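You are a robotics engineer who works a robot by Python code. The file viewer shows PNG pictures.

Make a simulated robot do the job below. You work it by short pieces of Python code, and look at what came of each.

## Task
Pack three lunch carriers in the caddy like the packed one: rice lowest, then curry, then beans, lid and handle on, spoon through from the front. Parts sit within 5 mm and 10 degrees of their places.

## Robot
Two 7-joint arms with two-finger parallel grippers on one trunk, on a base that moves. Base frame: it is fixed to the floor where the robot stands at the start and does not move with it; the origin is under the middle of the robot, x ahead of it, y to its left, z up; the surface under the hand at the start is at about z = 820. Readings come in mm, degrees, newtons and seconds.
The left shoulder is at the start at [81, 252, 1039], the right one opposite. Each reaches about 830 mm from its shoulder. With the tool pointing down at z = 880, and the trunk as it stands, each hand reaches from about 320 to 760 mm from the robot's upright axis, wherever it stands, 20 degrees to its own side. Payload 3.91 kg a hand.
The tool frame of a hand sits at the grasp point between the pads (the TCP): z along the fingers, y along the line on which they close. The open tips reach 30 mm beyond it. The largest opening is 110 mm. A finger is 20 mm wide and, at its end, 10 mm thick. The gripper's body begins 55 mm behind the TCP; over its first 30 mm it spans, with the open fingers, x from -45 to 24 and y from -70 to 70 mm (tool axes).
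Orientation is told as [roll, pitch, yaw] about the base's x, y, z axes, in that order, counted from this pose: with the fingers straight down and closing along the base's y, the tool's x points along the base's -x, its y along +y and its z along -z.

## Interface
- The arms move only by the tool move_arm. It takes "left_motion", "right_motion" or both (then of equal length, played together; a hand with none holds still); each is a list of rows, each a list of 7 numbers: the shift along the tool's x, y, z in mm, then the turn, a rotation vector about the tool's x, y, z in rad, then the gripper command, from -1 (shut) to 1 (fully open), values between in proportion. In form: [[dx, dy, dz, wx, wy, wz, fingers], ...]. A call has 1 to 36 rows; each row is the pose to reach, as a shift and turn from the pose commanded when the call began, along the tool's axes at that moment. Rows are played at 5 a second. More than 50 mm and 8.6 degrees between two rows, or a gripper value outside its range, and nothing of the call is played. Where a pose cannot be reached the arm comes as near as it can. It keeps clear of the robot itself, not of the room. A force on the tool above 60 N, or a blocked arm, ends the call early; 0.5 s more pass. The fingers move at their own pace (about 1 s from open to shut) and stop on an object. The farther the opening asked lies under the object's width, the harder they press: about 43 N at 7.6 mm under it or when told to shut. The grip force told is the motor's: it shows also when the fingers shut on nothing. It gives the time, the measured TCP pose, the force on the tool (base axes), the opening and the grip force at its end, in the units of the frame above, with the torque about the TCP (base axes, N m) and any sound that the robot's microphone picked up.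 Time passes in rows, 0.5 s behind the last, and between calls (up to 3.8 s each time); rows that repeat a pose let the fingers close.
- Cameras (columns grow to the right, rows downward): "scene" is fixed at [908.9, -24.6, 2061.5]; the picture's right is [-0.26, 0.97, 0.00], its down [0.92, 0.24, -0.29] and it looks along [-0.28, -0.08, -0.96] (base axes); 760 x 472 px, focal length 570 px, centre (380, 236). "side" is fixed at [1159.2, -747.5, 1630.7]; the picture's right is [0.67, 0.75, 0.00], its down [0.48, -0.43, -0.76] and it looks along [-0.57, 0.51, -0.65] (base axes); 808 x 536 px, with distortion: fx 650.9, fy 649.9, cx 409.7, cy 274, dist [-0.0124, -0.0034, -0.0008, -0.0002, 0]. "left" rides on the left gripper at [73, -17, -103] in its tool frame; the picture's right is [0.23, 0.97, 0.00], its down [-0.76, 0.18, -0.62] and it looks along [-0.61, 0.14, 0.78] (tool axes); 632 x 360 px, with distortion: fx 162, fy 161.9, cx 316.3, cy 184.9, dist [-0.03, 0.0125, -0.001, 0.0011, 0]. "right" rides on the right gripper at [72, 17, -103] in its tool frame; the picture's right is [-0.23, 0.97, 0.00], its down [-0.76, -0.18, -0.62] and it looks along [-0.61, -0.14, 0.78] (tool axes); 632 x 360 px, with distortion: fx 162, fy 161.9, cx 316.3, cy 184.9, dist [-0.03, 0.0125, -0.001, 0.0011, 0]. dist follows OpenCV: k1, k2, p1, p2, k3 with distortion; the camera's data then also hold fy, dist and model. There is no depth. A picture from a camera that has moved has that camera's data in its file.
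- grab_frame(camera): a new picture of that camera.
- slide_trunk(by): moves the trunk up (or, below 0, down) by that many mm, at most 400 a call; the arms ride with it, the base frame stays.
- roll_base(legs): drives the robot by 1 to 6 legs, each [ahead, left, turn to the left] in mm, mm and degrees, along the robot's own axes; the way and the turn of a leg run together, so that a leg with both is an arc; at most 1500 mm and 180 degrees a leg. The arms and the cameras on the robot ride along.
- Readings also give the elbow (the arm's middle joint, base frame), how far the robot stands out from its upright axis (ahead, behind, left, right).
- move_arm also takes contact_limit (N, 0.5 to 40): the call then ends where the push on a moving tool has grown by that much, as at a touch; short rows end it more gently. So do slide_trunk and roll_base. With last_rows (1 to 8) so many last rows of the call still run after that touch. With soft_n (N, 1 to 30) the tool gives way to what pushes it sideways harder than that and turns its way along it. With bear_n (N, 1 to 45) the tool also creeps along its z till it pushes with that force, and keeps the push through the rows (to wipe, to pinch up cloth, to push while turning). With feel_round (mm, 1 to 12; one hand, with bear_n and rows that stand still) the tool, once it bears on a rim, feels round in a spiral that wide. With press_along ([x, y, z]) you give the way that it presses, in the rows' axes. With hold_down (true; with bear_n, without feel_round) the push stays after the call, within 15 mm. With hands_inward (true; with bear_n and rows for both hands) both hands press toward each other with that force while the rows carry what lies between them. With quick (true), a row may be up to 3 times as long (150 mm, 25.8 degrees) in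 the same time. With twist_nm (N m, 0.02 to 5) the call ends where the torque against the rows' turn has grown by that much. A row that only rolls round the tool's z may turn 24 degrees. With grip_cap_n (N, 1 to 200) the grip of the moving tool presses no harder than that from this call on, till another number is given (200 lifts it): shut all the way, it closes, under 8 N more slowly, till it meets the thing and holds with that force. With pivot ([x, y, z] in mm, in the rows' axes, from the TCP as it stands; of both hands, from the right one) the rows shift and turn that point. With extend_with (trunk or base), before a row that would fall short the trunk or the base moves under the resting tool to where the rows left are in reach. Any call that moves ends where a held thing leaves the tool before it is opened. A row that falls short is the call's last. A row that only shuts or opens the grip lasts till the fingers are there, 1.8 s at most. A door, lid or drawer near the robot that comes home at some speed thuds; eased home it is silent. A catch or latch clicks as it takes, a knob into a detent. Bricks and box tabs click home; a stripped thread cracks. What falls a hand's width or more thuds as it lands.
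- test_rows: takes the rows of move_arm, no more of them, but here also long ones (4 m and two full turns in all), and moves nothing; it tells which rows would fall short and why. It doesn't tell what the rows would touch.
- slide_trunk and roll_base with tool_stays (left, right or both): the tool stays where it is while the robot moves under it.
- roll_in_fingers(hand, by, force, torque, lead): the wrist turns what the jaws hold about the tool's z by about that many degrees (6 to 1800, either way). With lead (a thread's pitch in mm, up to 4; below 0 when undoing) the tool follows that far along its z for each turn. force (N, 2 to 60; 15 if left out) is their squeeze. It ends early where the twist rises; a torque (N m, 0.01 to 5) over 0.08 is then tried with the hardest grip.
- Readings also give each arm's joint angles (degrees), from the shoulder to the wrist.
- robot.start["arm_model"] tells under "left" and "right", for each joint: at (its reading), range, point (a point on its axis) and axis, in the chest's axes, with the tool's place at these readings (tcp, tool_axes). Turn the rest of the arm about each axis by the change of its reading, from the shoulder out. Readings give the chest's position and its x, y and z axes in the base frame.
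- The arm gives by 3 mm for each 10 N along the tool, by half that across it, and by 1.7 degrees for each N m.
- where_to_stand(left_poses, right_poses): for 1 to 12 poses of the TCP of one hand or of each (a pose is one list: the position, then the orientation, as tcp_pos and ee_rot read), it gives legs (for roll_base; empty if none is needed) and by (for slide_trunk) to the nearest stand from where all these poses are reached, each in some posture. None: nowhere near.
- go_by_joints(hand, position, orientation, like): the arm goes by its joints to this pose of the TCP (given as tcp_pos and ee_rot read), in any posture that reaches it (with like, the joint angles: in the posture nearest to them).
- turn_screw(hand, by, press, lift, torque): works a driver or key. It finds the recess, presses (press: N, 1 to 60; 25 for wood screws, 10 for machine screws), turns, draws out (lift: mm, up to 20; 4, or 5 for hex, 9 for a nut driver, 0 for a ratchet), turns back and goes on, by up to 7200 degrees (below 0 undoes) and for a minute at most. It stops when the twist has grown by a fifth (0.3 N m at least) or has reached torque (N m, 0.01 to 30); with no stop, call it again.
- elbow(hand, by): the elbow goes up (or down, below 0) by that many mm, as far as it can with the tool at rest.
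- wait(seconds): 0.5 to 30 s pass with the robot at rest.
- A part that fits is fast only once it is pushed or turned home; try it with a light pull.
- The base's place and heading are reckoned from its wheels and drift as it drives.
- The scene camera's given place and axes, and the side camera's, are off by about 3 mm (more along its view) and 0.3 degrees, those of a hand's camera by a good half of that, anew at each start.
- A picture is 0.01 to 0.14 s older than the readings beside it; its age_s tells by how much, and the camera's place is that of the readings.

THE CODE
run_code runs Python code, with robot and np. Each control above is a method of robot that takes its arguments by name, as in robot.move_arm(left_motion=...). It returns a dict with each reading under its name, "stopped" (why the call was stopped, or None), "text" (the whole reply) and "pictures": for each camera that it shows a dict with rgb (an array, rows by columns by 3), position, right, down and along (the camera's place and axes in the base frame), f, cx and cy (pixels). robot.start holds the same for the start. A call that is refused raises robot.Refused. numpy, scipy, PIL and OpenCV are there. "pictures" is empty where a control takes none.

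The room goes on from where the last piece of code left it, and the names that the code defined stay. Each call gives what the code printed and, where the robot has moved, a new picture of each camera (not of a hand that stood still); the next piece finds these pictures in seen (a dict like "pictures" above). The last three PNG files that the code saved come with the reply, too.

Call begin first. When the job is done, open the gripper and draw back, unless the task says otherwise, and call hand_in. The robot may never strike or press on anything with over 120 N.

Request:
begin()

```text
The code runs in /workdir/runs/start0.
t: 0.0
left_tcp_pos: [385.4, 197.6, 1093.0]
left_ee_rot: [0.0, -0.1, 0.2]
left_ft_force: [0.2, 0.0, 0.2]
left_ft_torque: [0.02, 0.0, -0.01]
left_opening: 110.0
left_grasp_force: 0.0
left_joint angles: [143.6, 43.7, -66.8, 115.2, 121.5, -115.2, 81.9]
left_elbow: [325.4, 460.4, 1138.4]
right_tcp_pos: [405.5, -150.3, 1145.4]
right_ee_rot: [-0.1, 0.1, 0.0]
right_ft_force: [0.1, 0.0, 0.0]
right_ft_torque: [0.02, -0.03, 0.02]
right_opening: 109.9
right_grasp_force: 0.0
right_joint angles: [152.8, 33.7, -72.6, 101.8, -56.2, 115.2, -100.3]
right_elbow: [331.7, -411.3, 1189.1]
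trunk travel left (down, up): [-300.0, 214.0]
robot x, y, heading: [-0.5, -1.0, 0.1]
stands out: [451.0, 316.0, 536.0, 485.0]
chest position: [64.3, 0.5, 1049.9]
chest axes: [[0.8328, 0.0, -0.5536], [0.0, 1.0, 0.0], [0.5536, 0.0, 0.8328]]
at 0 s; pictures: scene, right, left, side
```

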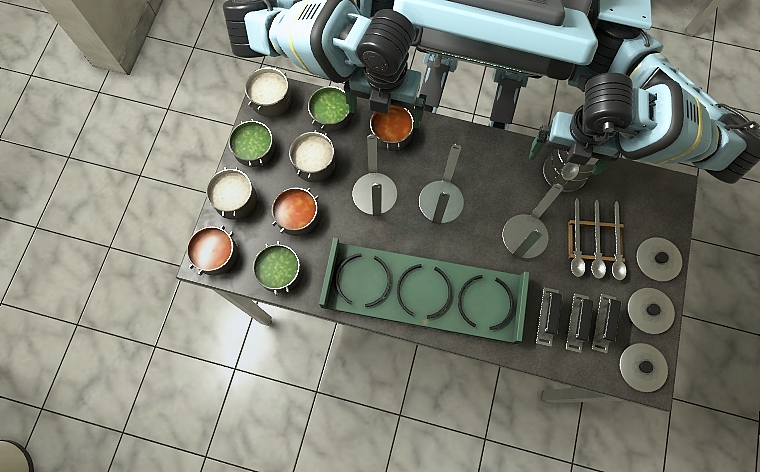

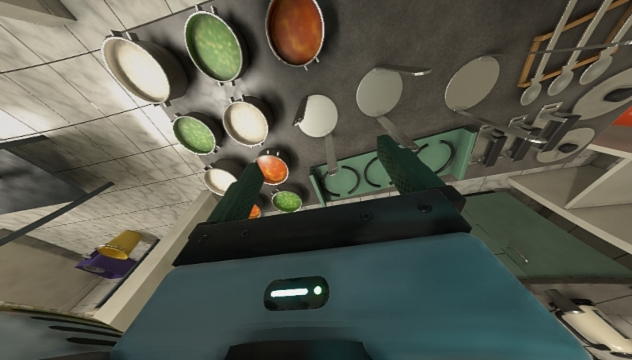

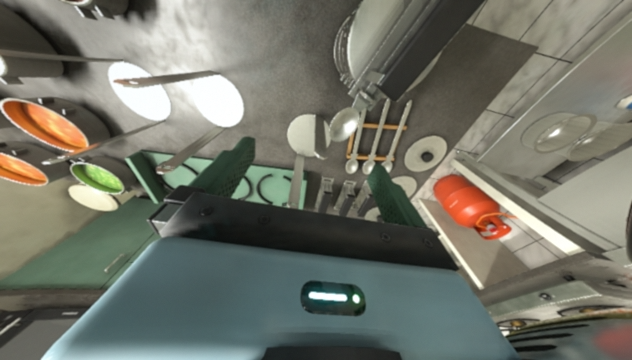

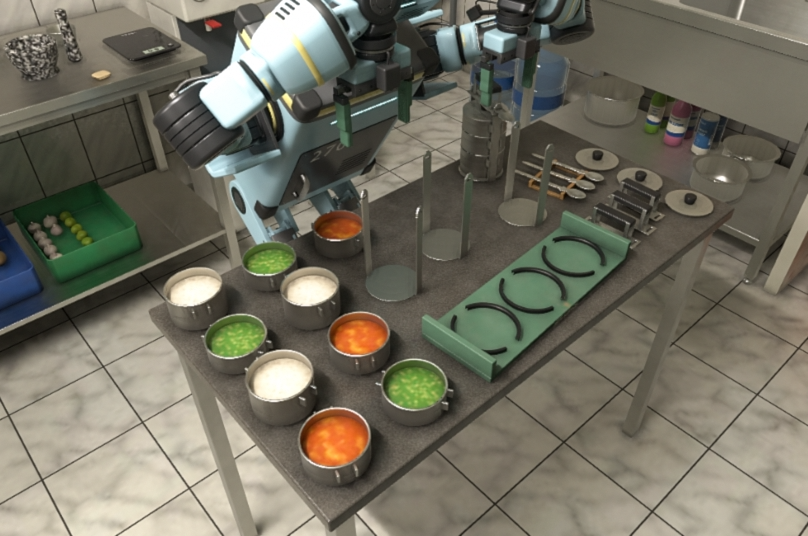

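```python
import numpy as np, cv2, os, json
from PIL import Image
st=robot.start
print(st.keys())
for k,v in st['pictures'].items():
    print(k,{a:(b if a!='rgb' else b.shape) for a,b in v.items()})
print(st['arm_model'])
def crop(pic,box,s,name):
    im=Image.fromarray(pic['rgb']).crop(box)
    im=im.resize((int(im.width*s),int(im.height*s)),Image.BICUBIC)
    im.save(name)
P=st['pictures']
crop(P['side'],(400,60,740,300),4,'a.png')
crop(P['scene'],(480,110,720,410),4,'b.png')
crop(P['side'],(150,130,500,500),3,'c.png')
print(os.getcwd(), os.listdir('.'))
```

```text
dict_keys(['stopped', 'text', 't', 'left_tcp_pos', 'left_ee_rot', 'left_ft_force', 'left_ft_torque', 'left_opening', 'left_grasp_force', 'left_joint angles', 'left_elbow', 'right_tcp_pos', 'right_ee_rot', 'right_ft_force', 'right_ft_torque', 'right_opening', 'right_grasp_force', 'right_joint angles', 'right_elbow', 'trunk travel left (down, up)', 'robot x, y, heading', 'stands out', 'chest position', 'chest axes', 'pictures', 'arm_model'])
scene {'position': array([ 908.9,  -24.6, 2061.5]), 'right': array([-0.2561,  0.9667,  0.    ]), 'down': array([ 0.9237,  0.2447, -0.2947]), 'along': array([-0.2849, -0.0755, -0.9556]), 'f': 570.4, 'cx': 380.0, 'cy': 236.0, 'age_s': 0.045, 'rgb': (472, 760, 3)}
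right {'position': array([ 333.2, -134.5, 1249.5]), 'right': array([ 0.2284,  0.9736, -0.0013]), 'down': array([ 0.7612, -0.1776,  0.6237]), 'along': array([ 0.6069, -0.1434, -0.7816]), 'f': 162.0, 'cx': 316.3, 'cy': 184.9, 'fy': 161.9, 'dist': array([-0.03  ,  0.0125, -0.001 ,  0.0011,  0.    ]), 'model': 'radial', 'age_s': 0.026, 'rgb': (360, 632, 3)}
left {'position': array([ 312.7,  179.5, 1197. ]), 'right': array([-2.273e-01,  9.738e-01, -3.000e-04]), 'down': array([0.762 , 0.178 , 0.6227]), 'along': array([ 0.6064,  0.1412, -0.7825]), 'f': 162.0, 'cx': 316.3, 'cy': 184.9, 'fy': 161.9, 'dist': array([-0.03  ,  0.0125, -0.001 ,  0.0011,  0.    ]), 'model': 'radial', 'age_s': 0.044, 'rgb': (360, 632, 3)}
side {'position': array([1159.2, -747.5, 1630.7]), 'right': array([0.6657, 0.7462, 0.    ]), 'down': array([ 0.4846, -0.4323, -0.7604]), 'along': array([-0.5675,  0.5062, -0.6494]), 'f': 650.9, 'cx': 409.7, 'cy': 274.0, 'fy': 649.9, 'dist': array([-0.0124, -0.0034, -0.0008, -0.0002,  0.    ]), 'model': 'radial', 'age_s': 0.041, 'rgb': (536, 808, 3)}
{'left': {'at': [143.56, 43.74, -66.81, 115.22, 121.54, -115.17, 81.85], 'range': [[-66.0, 170.0], [-23.0, 147.0], [-147.0, 147.0], [2.0, 144.0], [-164.0, 164.0], [-115.0, 115.0], [-172.0, 172.0]], 'point': [[20.0, 182.0, 0.0], [20.0, 252.0, 0.0], [62.8, 321.0, 58.0], [164.6, 462.1, 215.8], [164.5, 384.4, 283.0], [137.8, 197.3, 372.1], [168.2, 197.3, 326.3]], 'axis': [[0.0, -1.0, 0.0], [-0.8045, 0.0, 0.5939], [-0.4292, -0.6913, -0.5813], [0.9012, -0.2845, -0.327], [0.1279, 0.8954, -0.4264], [-0.8243, -0.1431, -0.5477], [-0.5535, 0.0008, 0.8328]], 'slides': [False, False, False, False, False, False, False], 'tcp': [242.9, 197.2, 213.9], 'tool_axes': [[-0.8328, -0.0014, -0.5535], [-0.0007, 1.0, -0.0014], [0.5535, -0.0008, -0.8328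]]}, 'right': {'at': [152.82, 33.65, -72.63, 101.76, -56.24, 115.16, -100.27], 'range': [[-66.0, 170.0], [-23.0, 147.0], [-147.0, 147.0], [2.0, 144.0], [-164.0, 164.0], [-115.0, 115.0], [-172.0, 172.0]], 'point': [[20.0, -182.0, 0.0], [20.0, -252.0, 0.0], [58.0, -307.3, 73.9], [145.8, -412.6, 264.6], [146.9, -336.5, 333.7], [125.8, -150.4, 426.3], [156.3, -150.4, 380.5]], 'axis': [[0.0, -1.0, 0.0], [0.8896, 0.0, -0.4568], [0.3802, -0.5542, 0.7405], [-0.9246, -0.2485, 0.2888], [-0.101, 0.8907, 0.4433], [-0.8193, 0.1783, -0.545], [0.5538, -0.0002, -0.8326]], 'slides': [False, False, False, False, False, False, False], 'tcp': [231.1, -150.4, 268.1], 'tool_axes': [[-0.8326, 0.0, -0.5538], [0.0002, 1.0, -0.0001], [0.5538, -0.0002, -0.8326]]}}
/workdir/runs/start0 ['now.json', '.link', '.new', 'a.png', '.mark', 'c.png', '.shown', 'printed.txt', 'pics', 'b.png']
at 0 s; pictures: a.png, b.png, c.png
```

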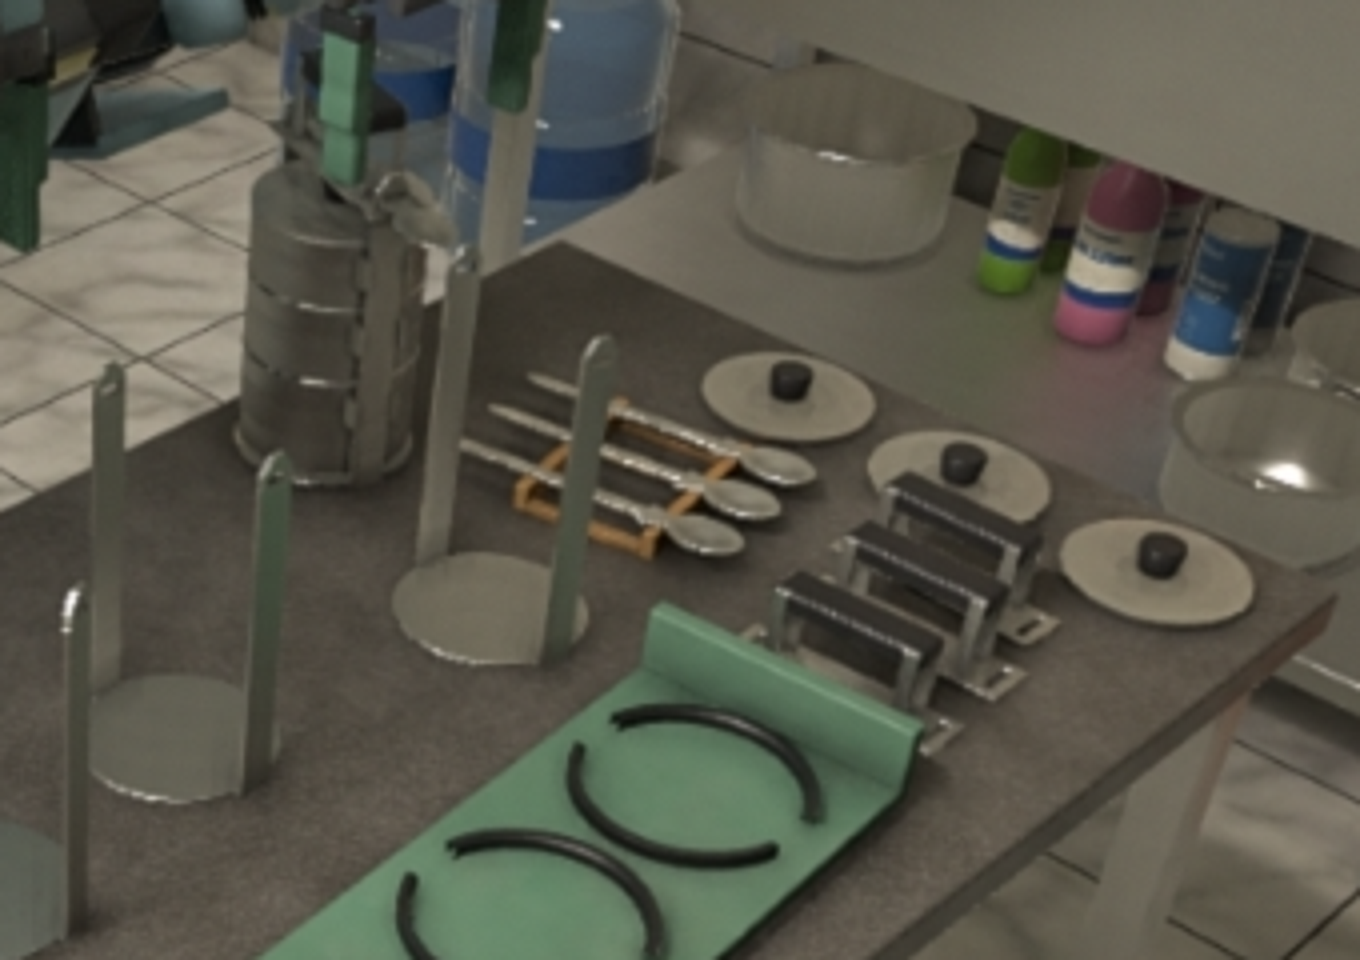

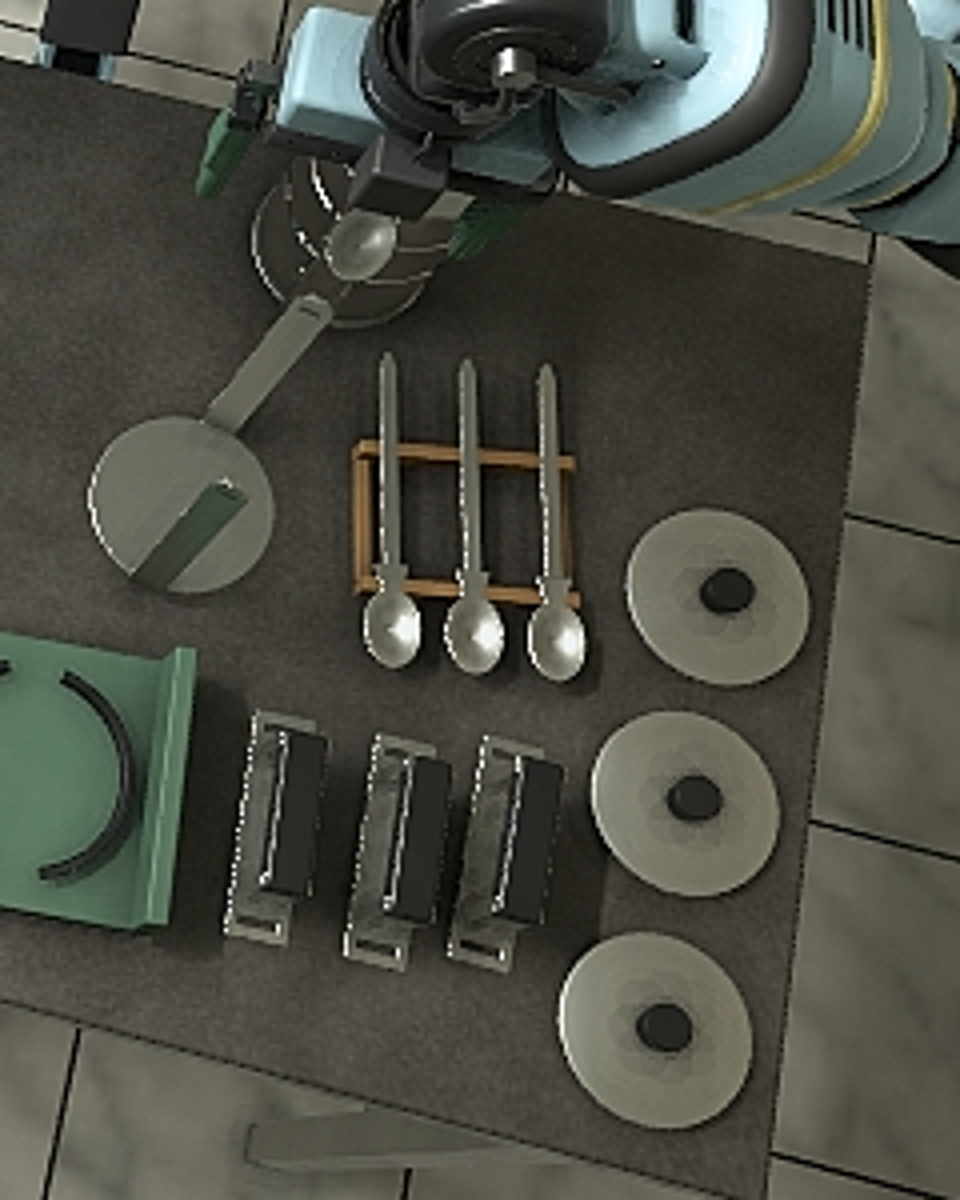

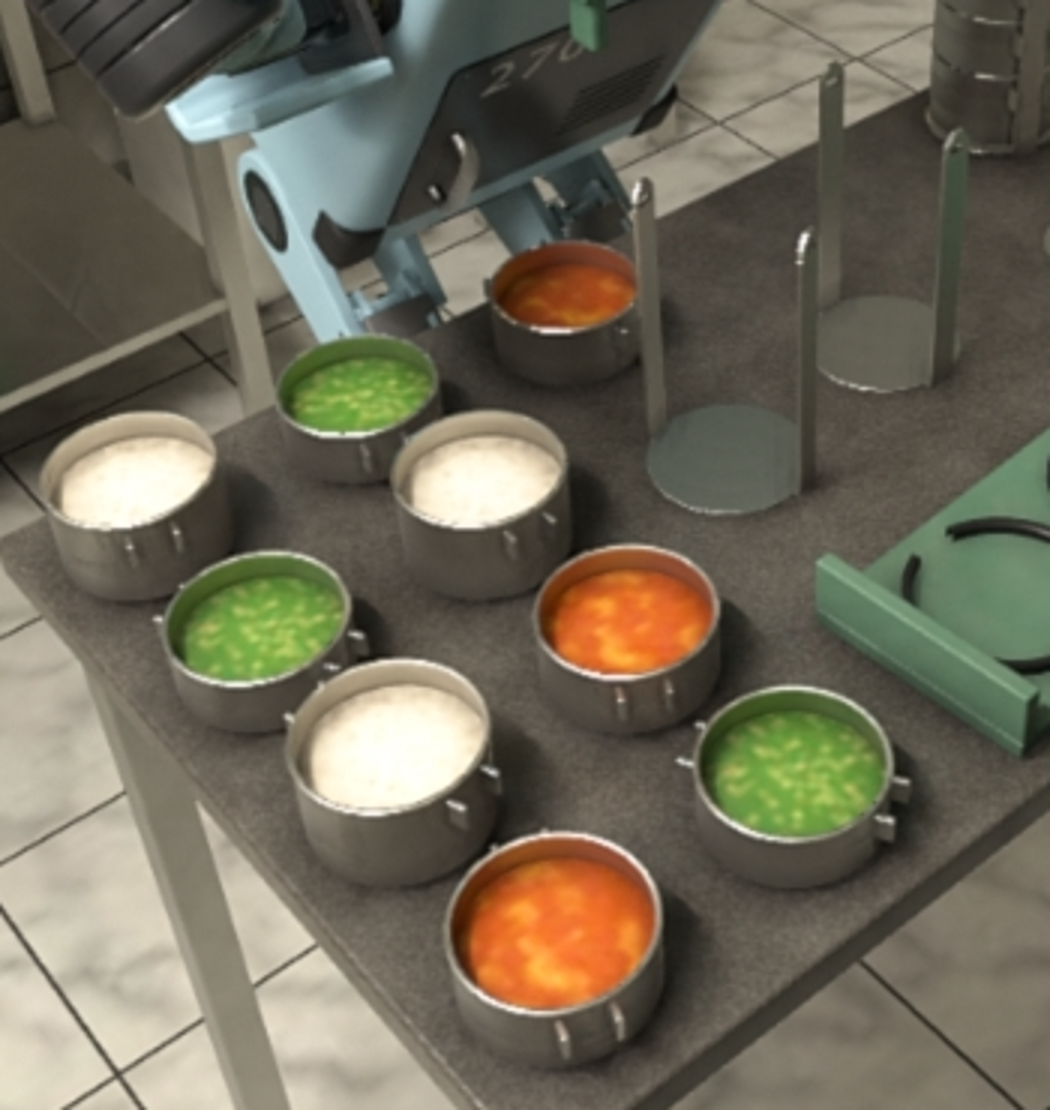

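```python
import time
from scipy.spatial.transform import Rotation as Rot
from scipy.optimize import least_squares
np.set_printoptions(precision=1,suppress=True,linewidth=150)
R0=np.diag([-1.,1,-1])
def RR(rpy): return Rot.from_euler('xyz',rpy,degrees=True).as_matrix()@R0
def rpy_of(R): return Rot.from_matrix(R@R0).as_euler('xyz',degrees=True)
def camK(p):
    K=np.array([[p['f'],0,p['cx']],[0,p.get('fy',p['f']),p['cy']],[0,0,1.]])
    d=np.array(p.get('dist',np.zeros(5)),float)
    Rc=np.array([p['right'],p['down'],p['along']],float)
    U,S,Vt=np.linalg.svd(Rc); Rc=U@Vt
    return K,d,Rc,np.array(p['position'],float)
def proj(p,X):
    K,d,Rc,c=camK(p)
    X=np.atleast_2d(np.array(X,float))
    Y=(X-c)@Rc.T
    x=Y[:,0]/Y[:,2]; y=Y[:,1]/Y[:,2]
    r2=x*x+y*y; k=1+d[0]*r2+d[1]*r2*r2+d[4]*r2**3
    xd=x*k+2*d[2]*x*y+d[3]*(r2+2*x*x); yd=y*k+d[2]*(r2+2*y*y)+2*d[3]*x*y
    return np.c_[K[0,0]*xd+K[0,2],K[1,1]*yd+K[1,2]]
def ray(p,uv):
    K,d,Rc,c=camK(p)
    n=cv2.undistortPointsIter(np.array(uv,float).reshape(-1,1,2),K,d,None,None,(cv2.TERM_CRITERIA_COUNT|cv2.TERM_CRITERIA_EPS,100,1e-9)).reshape(-1,2)
    v=np.c_[n,np.ones(len(n))]@Rc
    return c,v/np.linalg.norm(v,axis=1)[:,None]
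def onz(p,uv,z):
    c,v=ray(p,uv); t=(z-c[2])/v[:,2]
    o=c+v*t[:,None]
    return o[0] if len(o)==1 else o
def tri(*obs):
    A=np.zeros((3,3));b=np.zeros(3);L=[]
    for p,uv in obs:
        c,v=ray(p,uv);v=v[0];M=np.eye(3)-np.outer(v,v);A+=M;b+=M@c;L.append((M,c))
    X=np.linalg.solve(A,b)
    return X,[round(float(np.linalg.norm(M@(X-c))),1) for M,c in L]
S0,D0=P['scene'],P['side']
print('frame bases',tri((S0,(374,194)),(D0,(391.5,283))),tri((S0,(440.5,202)),(D0,(445,244))),tri((S0,(525,236)),(D0,(522,212))))
print('tops',tri((S0,(372.5,136)),(D0,(364,189.5))),tri((S0,(376.5,184)),(D0,(418.5,206))))
print('tops',tri((S0,(456,144)),(D0,(428,151))),tri((S0,(444,195)),(D0,(468,173.5))))
print('tops',tri((S0,(558.5,184)),(D0,(516,121))),tri((S0,(536.5,230)),(D0,(550,144))))
print('table corners',tri((S0,(177,279)),(D0,(330,520))),tri((S0,(671,410)),(D0,(734,208))),tri((S0,(697,175)),(D0,(541,120))))
print('knobs',tri((S0,(661.5,257)),(D0,(597.5,153))),tri((S0,(653.5,309)),(D0,(640.5,173.5))),tri((S0,(646,366.5)),(D0,(690.5,196))))
for n,a,b in [('rice1',(267,86.5),(193,287)),('bean1',(328,104),(269.5,258)),('cur1',(391.5,124),(338,225.5)),('bean2',(250.5,141.5),(236,336)),('rice2',(311.5,153),(310.5,286.5)),('rice3',(229.5,190.5),(280,375)),('cur2',(295,209),(358.5,333)),('cur3',(210.5,249),(335,437)),('bean3',(276.5,266.5),(414.5,384))]:
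    print(n,tri((S0,a),(D0,b)))
print('pockets',tri((S0,(364,280)),(D0,(486.5,327))),tri((S0,(425,291.5)),(D0,(532.5,289.5))),tri((S0,(486.5,303)),(D0,(573.5,256))))
crop(P['scene'],(300,220,550,360),5,'a.png')
crop(P['left'],(280,0,520,220),5,'b.png')
crop(P['scene'],(170,50,430,310),4,'c.png')
```

```text
frame bases (array([ 446.6, -160.8,  822.2]), [2.6, 2.6]) (array([429.5,  -6.3, 826.3]), [4.2, 4.2]) (array([458.9, 197. , 824.6]), [3.1, 3.1])
tops (array([ 396.5, -175.4, 1012.9]), [2.2, 2.2]) (array([ 496.9, -140.2, 1014.1]), [2.6, 2.6])
tops (array([ 374.2,   -6.5, 1015.6]), [4.4, 4.4]) (array([ 484.1,   -7.1, 1015.3]), [0.7, 0.7])
tops (array([ 406.2,  207.2, 1015.6]), [3.3, 3.3]) (array([ 512.5,  182. , 1017.4]), [3.7, 3.7])
table corners (array([ 754. , -532.1,  819.8]), [3.1, 3.1]) (array([753.1, 561.6, 818.9]), [3.4, 3.4]) (array([208.8, 561.1, 822.3]), [5.2, 5.2])
knobs (array([436.8, 492.8, 845.7]), [2.6, 2.6]) (array([557.1, 489.5, 845.7]), [2.7, 2.7]) (array([682.5, 488.1, 847.5]), [2.8, 2.8])
rice1 (array([ 271.4, -467.4,  878.5]), [4.3, 4.3])
bean1 (array([ 274.6, -317.2,  865.9]), [6.4, 6.4])
cur1 (array([ 285.2, -161.3,  868.6]), [2.8, 2.8])
bean2 (array([ 409.8, -465.9,  861.3]), [3.9, 3.9])
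rice2 (array([ 410.7, -315.6,  882.2]), [4.2, 4.2])
rice3 (array([ 543.9, -465.4,  880.3]), [4.2, 4.2])
cur2 (array([ 544.2, -315.3,  868.4]), [3.7, 3.7])
cur3 (array([ 679.7, -465.5,  866.5]), [4.5, 4.5])
bean3 (array([ 679.8, -315.8,  862.1]), [4.8, 4.8])
pockets (array([ 655.2, -127.2,  839.8]), [4.4, 4.4]) (array([644.9,   7.4, 838.3]), [3.7, 3.7]) (array([635.1, 141.8, 838.7]), [3.3, 3.3])
at 0 s; pictures: a.png, b.png, c.png
```

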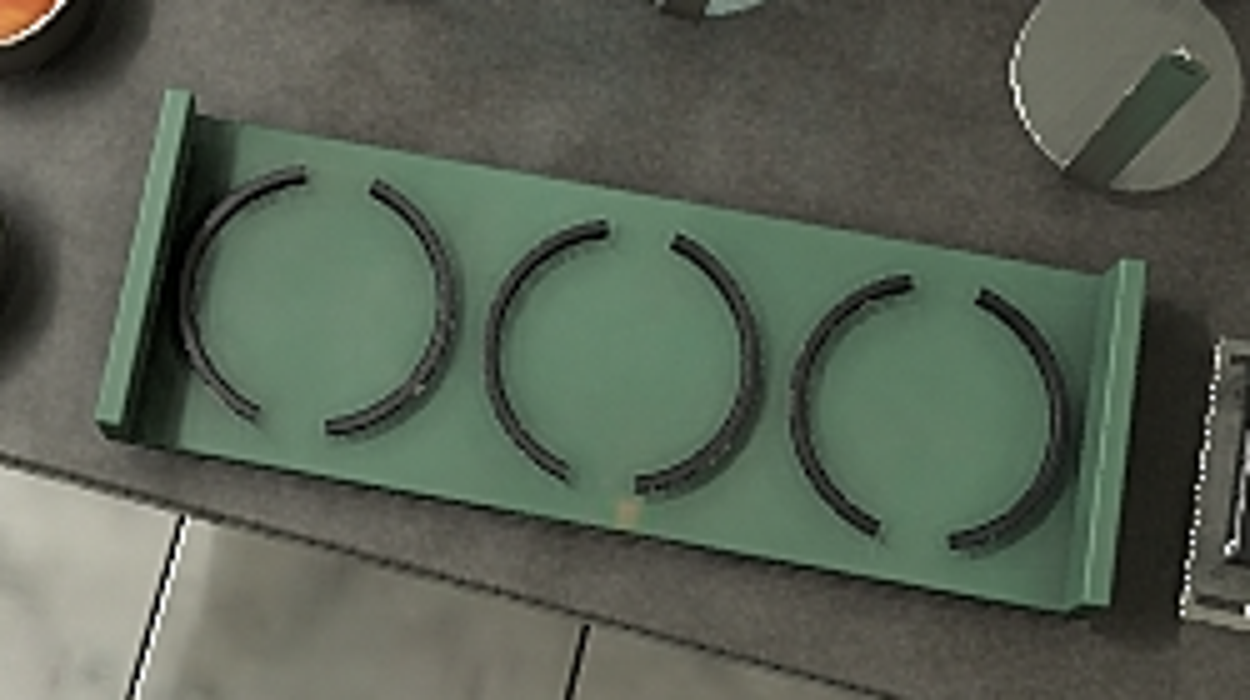

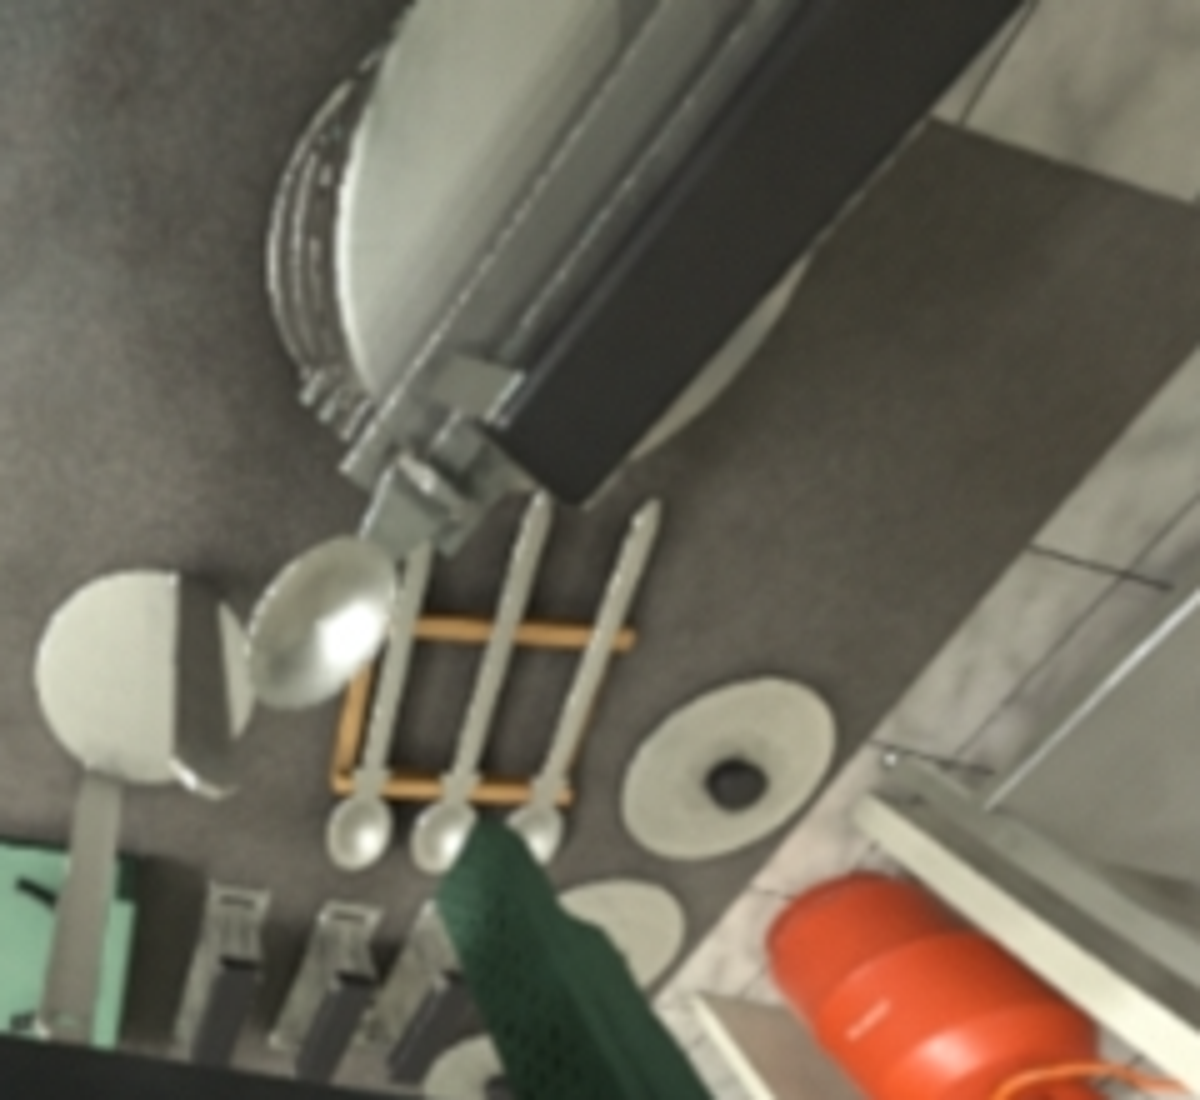

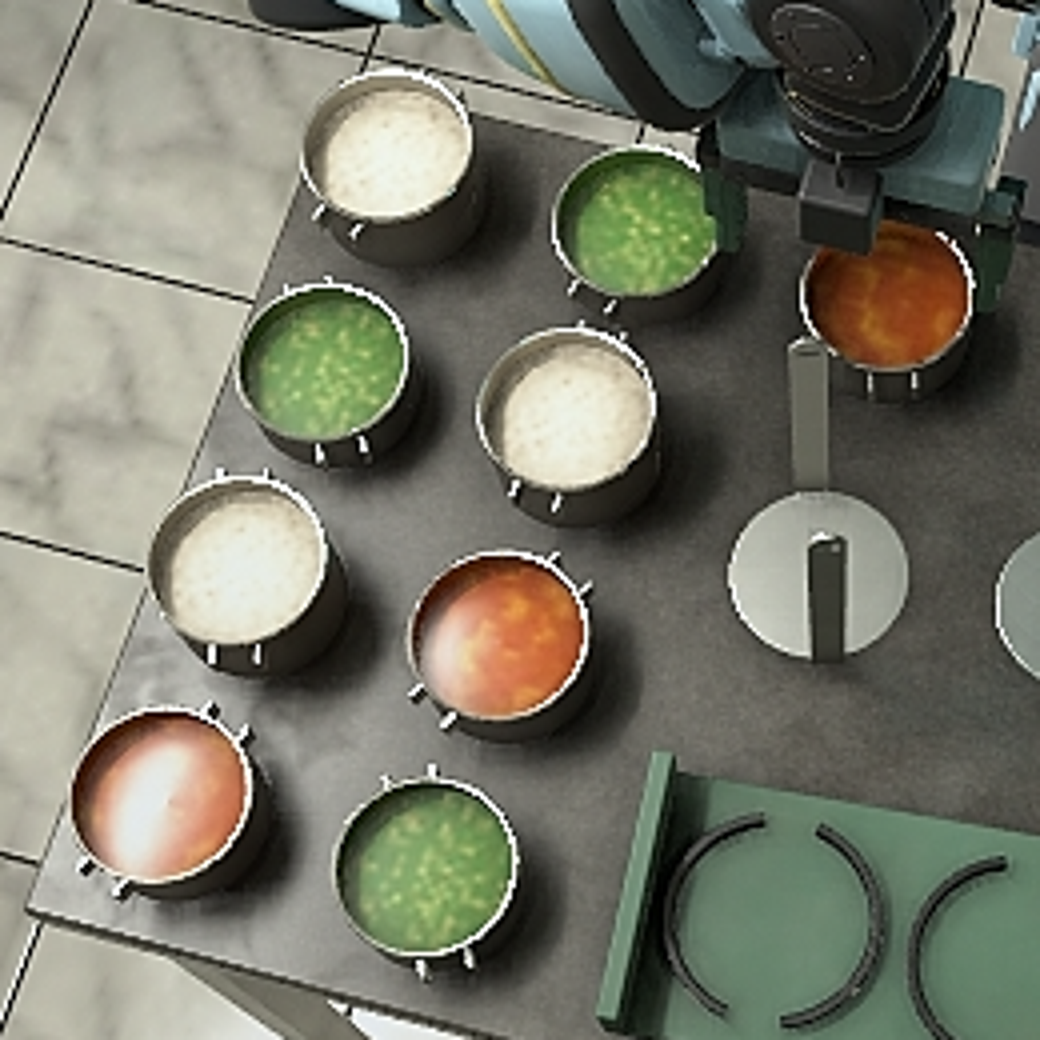

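```python
last=dict(robot.start)
grip={'left':1.0,'right':1.0}
LOG=[]
def upd(r):
    global last
    last=r
    return r
def pose(h): return np.array(last[h+'_tcp_pos'],float),RR(last[h+'_ee_rot'])
def show(h=None):
    for k in ([h] if h else ['left','right']):
        print(k,'pos',np.array(last[k+'_tcp_pos']),'rot',np.array(last[k+'_ee_rot']),'F',np.array(last[k+'_ft_force']),'T',list(last[k+'_ft_torque']),'open',last[k+'_opening'],'gf',last[k+'_grasp_force'],'q',np.round(last[k+'_joint angles']).astype(int).tolist())
    if last.get('stopped'): print('STOPPED',last['stopped'])
r=upd(robot.slide_trunk(by=120))
print(r['text'])
```

```text
t: 2.0
left_tcp_pos: [385.7, 197.5, 1212.2]
left_ee_rot: [-0.1, 0.2, 0.1]
left_ft_force: [0.4, 0.8, -0.4]
left_ft_torque: [0.01, 0.01, 0.0]
left_opening: 110.0
left_grasp_force: 0.1
left_joint angles: [134.8, 42.8, -68.9, 111.2, 118.9, -115.2, 78.0]
left_elbow: [302.2, 460.3, 1258.9]
right_tcp_pos: [405.6, -150.2, 1263.8]
right_ee_rot: [-0.1, 0.2, 0.0]
right_ft_force: [-0.2, 0.7, 0.4]
right_ft_torque: [-0.03, -0.02, 0.0]
right_opening: 109.9
right_grasp_force: 0.2
right_joint angles: [144.1, 32.5, -74.9, 97.4, -58.4, 115.2, -104.4]
right_elbow: [312.4, -408.2, 1312.3]
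trunk travel left (down, up): [-420.0, 94.0]
robot x, y, heading: [-0.4, -1.0, 0.1]
stands out: [451.0, 282.0, 531.0, 479.0]
chest position: [41.6, -0.2, 1166.1]
chest axes: [[0.9082, -0.0001, -0.4186], [0.0, 1.0, -0.0001], [0.4186, 0.0001, 0.9082]]
at 2 s; pictures: scene, right, left, side
```

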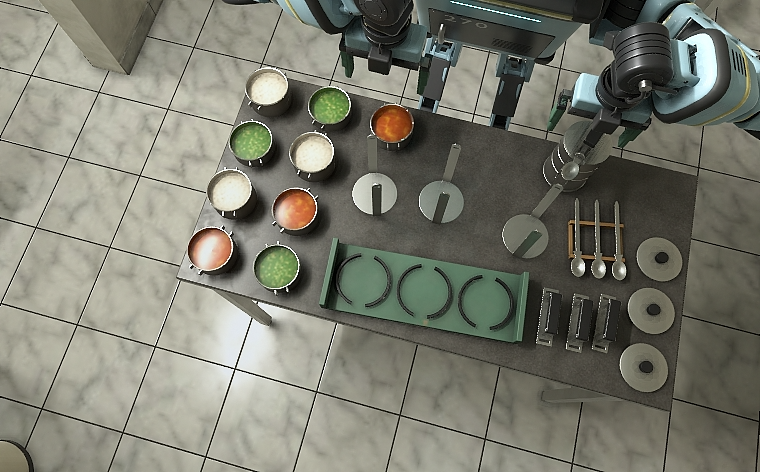

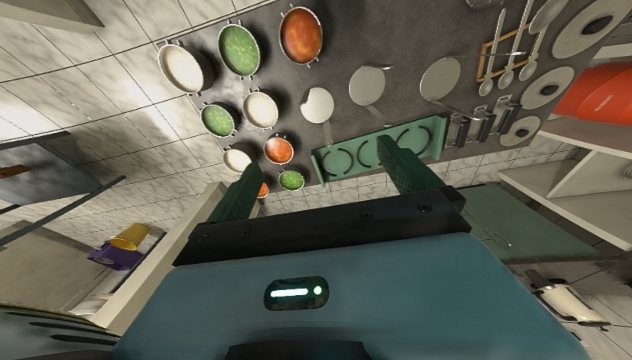

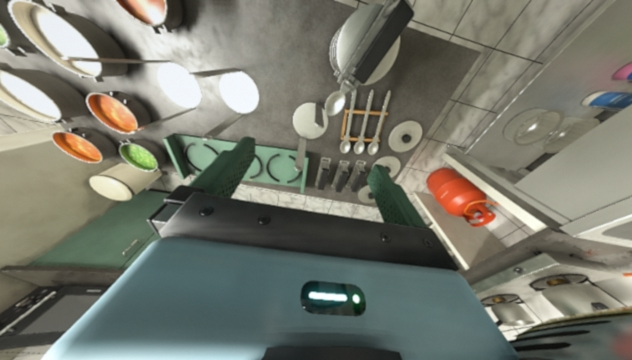

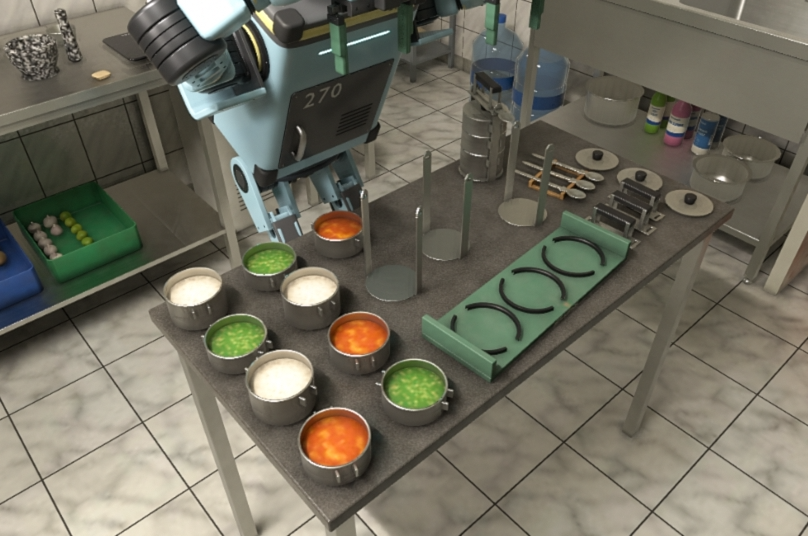

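```python
AM=robot.start['arm_model']
def chest(rd=None):
    rd=rd or last
    return np.array(rd['chest position'],float),np.array(rd['chest axes'],float).T
def fk_chest(h,q,allp=False):
    m=AM[h];R=np.eye(3);t=np.zeros(3);pts=[];axs=[]
    for i in range(7):
        a=np.array(m['axis'][i]);a=a/np.linalg.norm(a);p=np.array(m['point'][i])
        pts.append(R@p+t);axs.append(R@a)
        Ri=Rot.from_rotvec(a*np.radians(q[i]-m['at'][i])).as_matrix()
        t=t+R@(p-Ri@p);R=R@Ri
    pos=R@np.array(m['tcp'])+t; Rt=R@np.array(m['tool_axes']).T
    return (pos,Rt,np.array(pts),np.array(axs)) if allp else (pos,Rt)
def fk(h,q,ch=None):
    c,C=ch or chest()
    p,R,pts,ax=fk_chest(h,q,True)
    return c+C@p,C@R,c+pts@C.T
for h in ['left','right']:
    p,R,pts=fk(h,last[h+'_joint angles']);print(p,last[h+'_tcp_pos'],rpy_of(R));print(pts)
def mkrows(h,way,g=None,step=30,dstep=6.5,ease=True,start=None,nmin=1):
    # way: list of (pos,R)
    p0,Rz=start or pose(h)
    if g is None: g=grip[h]
    rows=[];pa,Ra=p0,Rz
    for pb,Rb in way:
        pb=np.array(pb,float)
        rv=Rot.from_matrix(Ra.T@Rb).as_rotvec()
        n=max(np.linalg.norm(pb-pa)/step,np.degrees(np.linalg.norm(rv))/dstep)
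        if ease and n>1: n=n*1.25+1
        n=max(int(np.ceil(n)),nmin)
        for i in range(1,n+1):
            s=i/n
            if ease: s=s-0.25*np.sin(2*np.pi*s)/(2*np.pi) if False else 0.55*s+0.45*(3*s*s-2*s**3)
            p=pa+(pb-pa)*s;R=Ra@Rot.from_rotvec(rv*s).as_matrix()
            rows.append(list(Rz.T@(p-p0))+list(Rot.from_matrix(Rz.T@R).as_rotvec())+[g])
        pa,Ra=pb,Rb
    return [[float(x) for x in r] for r in rows]
def toR(o):
    o=np.array(o,float)
    return RR(o) if o.shape==(3,) else o
def test(h,pos,o,**kw):
    rows=mkrows(h,[(pos,toR(o))],step=45,dstep=8,ease=False)
    r=robot.test_rows(**{h+'_motion':rows},**kw);return r['text']
def go(h,pos=None,o=None,g=None,step=35,dstep=6.5,**kw):
    p0,Rz=pose(h)
    pos=p0 if pos is None else np.array(pos,float)
    R=Rz if o is None else toR(o)
    if g is not None: grip[h]=g
    rows=mkrows(h,[(pos,R)],step=step,dstep=dstep)
    if len(rows)>36:
        k=int(np.ceil(len(rows)/32))
        rv=Rot.from_matrix(Rz.T@R).as_rotvec()
        for i in range(1,k+1):
            r=go(h,p0+(pos-p0)*i/k,Rz@Rot.from_rotvec(rv*i/k).as_matrix(),None,step,dstep,**kw)
            if r.get('stopped'): break
        return r
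    r=upd(robot.move_arm(**{h+'_motion':rows},**kw))
    p,Rn=pose(h)
    e=np.linalg.norm(p-pos);a=np.degrees(Rot.from_matrix(Rn.T@R).magnitude())
    if r.get('stopped') or e>3 or a>1.5: print('!!',h,'stopped:',r.get('stopped'),'err',p-pos,'ang %.1f'%a)
    return r
def grab(c): 
    r=robot.grab_frame(camera=c); return r['pictures'][c]
print(test('right',[560,-230,1130],[0,0,0]))
print(test('left',[480,420,1200],[0,0,0]))
crop(seen['side'],(440,55,540,195),8,'a.png')
crop(seen['scene'],(520,100,640,210),8,'b.png')
```

```text
[ 386.1  197.1 1212.4] [385.7, 197.5, 1212.2] [-0.1  0.1  0.1]
[[  59.8  181.8 1157.7]
 [  59.8  251.8 1157.7]
 [ 128.5  319.6 1182.8]
 [ 303.3  457.3 1258.1]
 [ 346.5  382.  1313.1]
 [ 386.4  197.4 1402.3]
 [ 386.2  197.3 1347.3]]
[ 406.5 -150.3 1264.2] [405.6, -150.2, 1263.8] [-0.1  0.2 -0. ]
[[  59.8 -182.2 1157.7]
 [  59.8 -252.2 1157.8]
 [ 133.2 -305.8 1199. ]
 [ 314.1 -406.6 1309.8]
 [ 359.6 -333.3 1365.7]
 [ 407.  -150.1 1454.3]
 [ 406.9 -150.2 1399.3]]
every row is in reach
every row is in reach
at 2 s; pictures: scene, side, a.png, b.png
```

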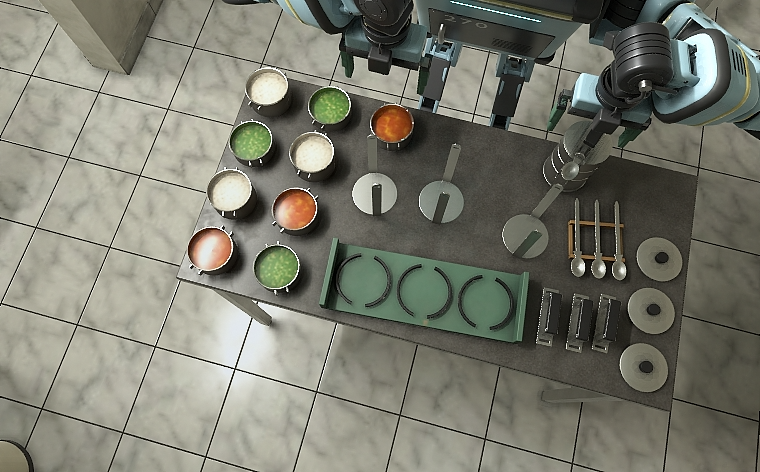

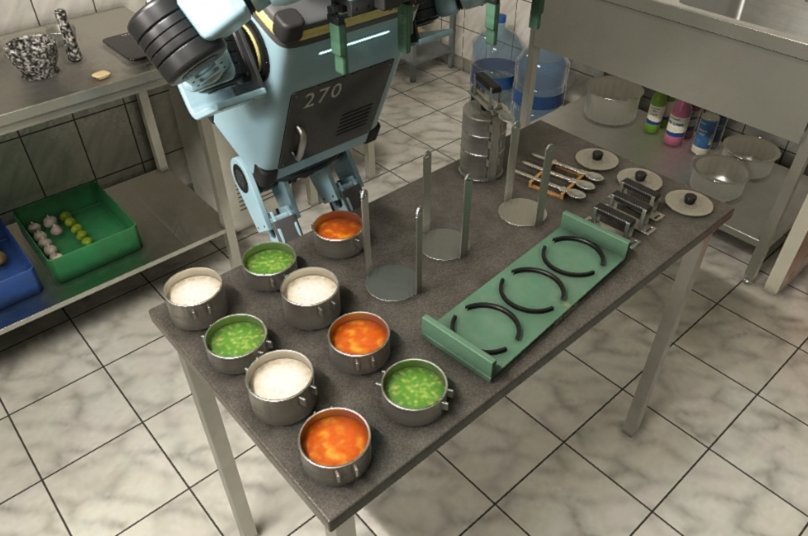

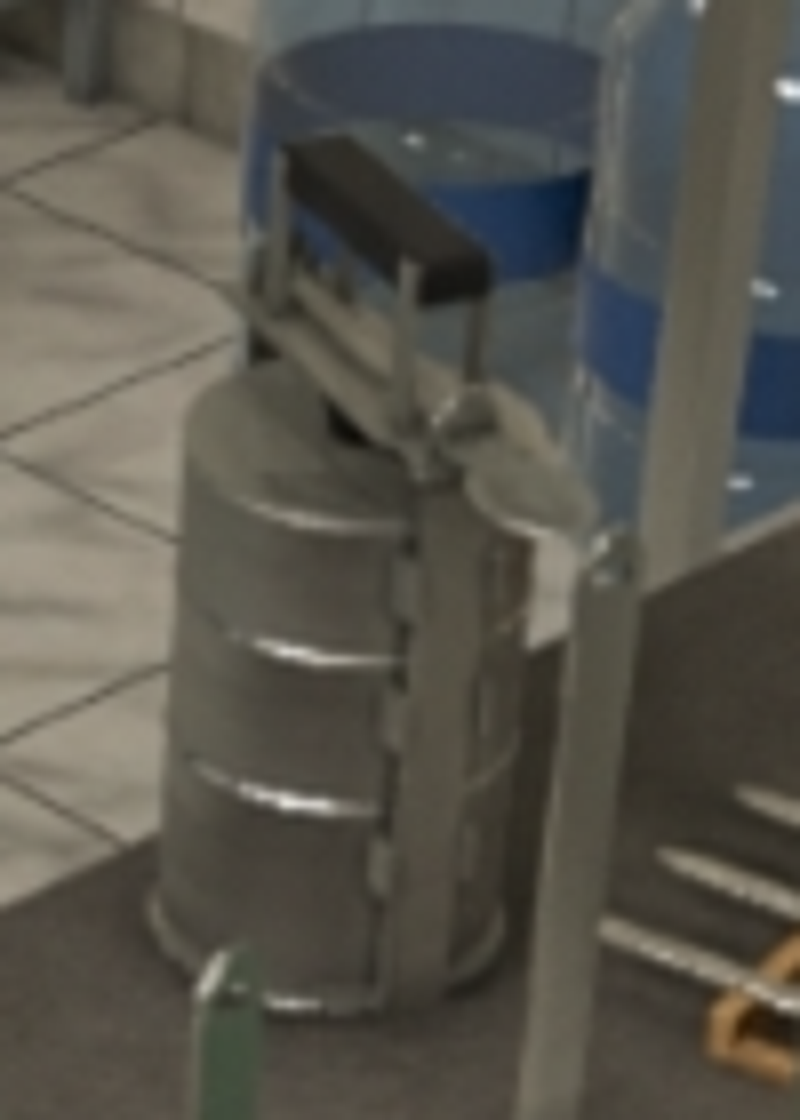

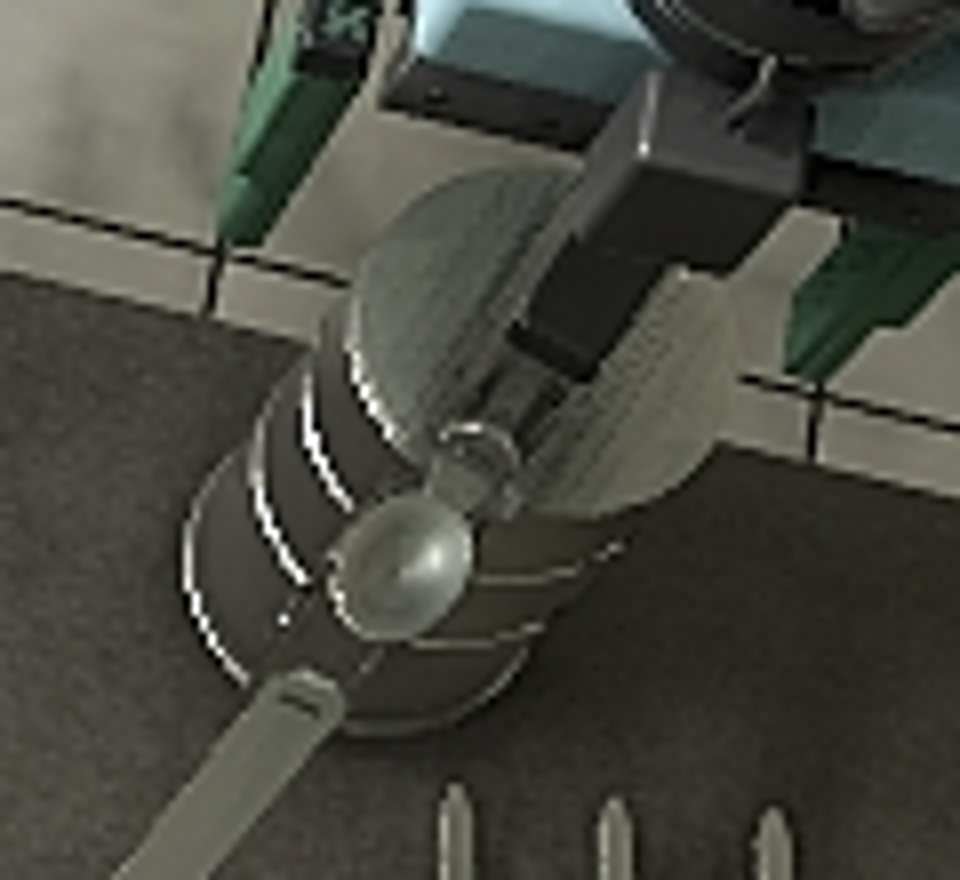

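```python
go('right',[680,-330,1080],[0,0,0]);show('right')
A1=grab('side');B1=grab('scene');R1=grab('right')
go('right',[680,-330,1080],[0,0,50]);show('right')
A2=grab('side');B2=grab('scene');R2=grab('right');pA2=pose('right')
def cropat(p,X,half,s,name=None,pts=None):
    u,v=proj(p,X)[0]
    hx,hy=(half,half) if np.isscalar(half) else half
    box=(int(u-hx),int(v-hy),int(u-hx)+2*hx,int(v-hy)+2*hy)
    im=Image.fromarray(p['rgb']).crop(box);im=im.resize((int(im.width*s),int(im.height*s)),Image.BICUBIC)
    a=np.array(im)
    if pts is not None:
        for q in proj(p,pts): cv2.circle(a,(int((q[0]-box[0]+.5)*s),int((q[1]-box[1]+.5)*s)),2,(255,0,255),-1)
    if name: Image.fromarray(a).save(name)
    print(name,'box',box,'scale',s)
    return a
cropat(A1,[680,-330,1180],130,4,'a.png',[[680,-330,1080],[608,-313,1183]])
p,R=pA2
cropat(A2,[680,-330,1180],130,4,'b.png',[p,p+R@[72,17,-103]])
```

```text
right pos [ 680.6 -330.1 1081.2] rot [ 0.2 -0.1  0. ] F [0.3 1.2 0. ] T [-0.04, -0.02, 0.0] open 109.9 gf 0.0 q [127, 20, -96, 26, -83, 99, -173]
!! right stopped: None err [-1.7  1.8  1.1] ang 48.4
right pos [ 678.3 -328.2 1081.1] rot [ 0.1 -0.2  1.6] F [ 0.  -0.3  0.3] T [-0.01, -0.03, 0.0] open 109.9 gf 0.0 q [126, 21, -92, 29, -87, 100, -173]
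a.png box (273, 85, 533, 345) scale 4
b.png box (273, 85, 533, 345) scale 4
at 6 s; pictures: scene, right, side, a.png, b.png
```

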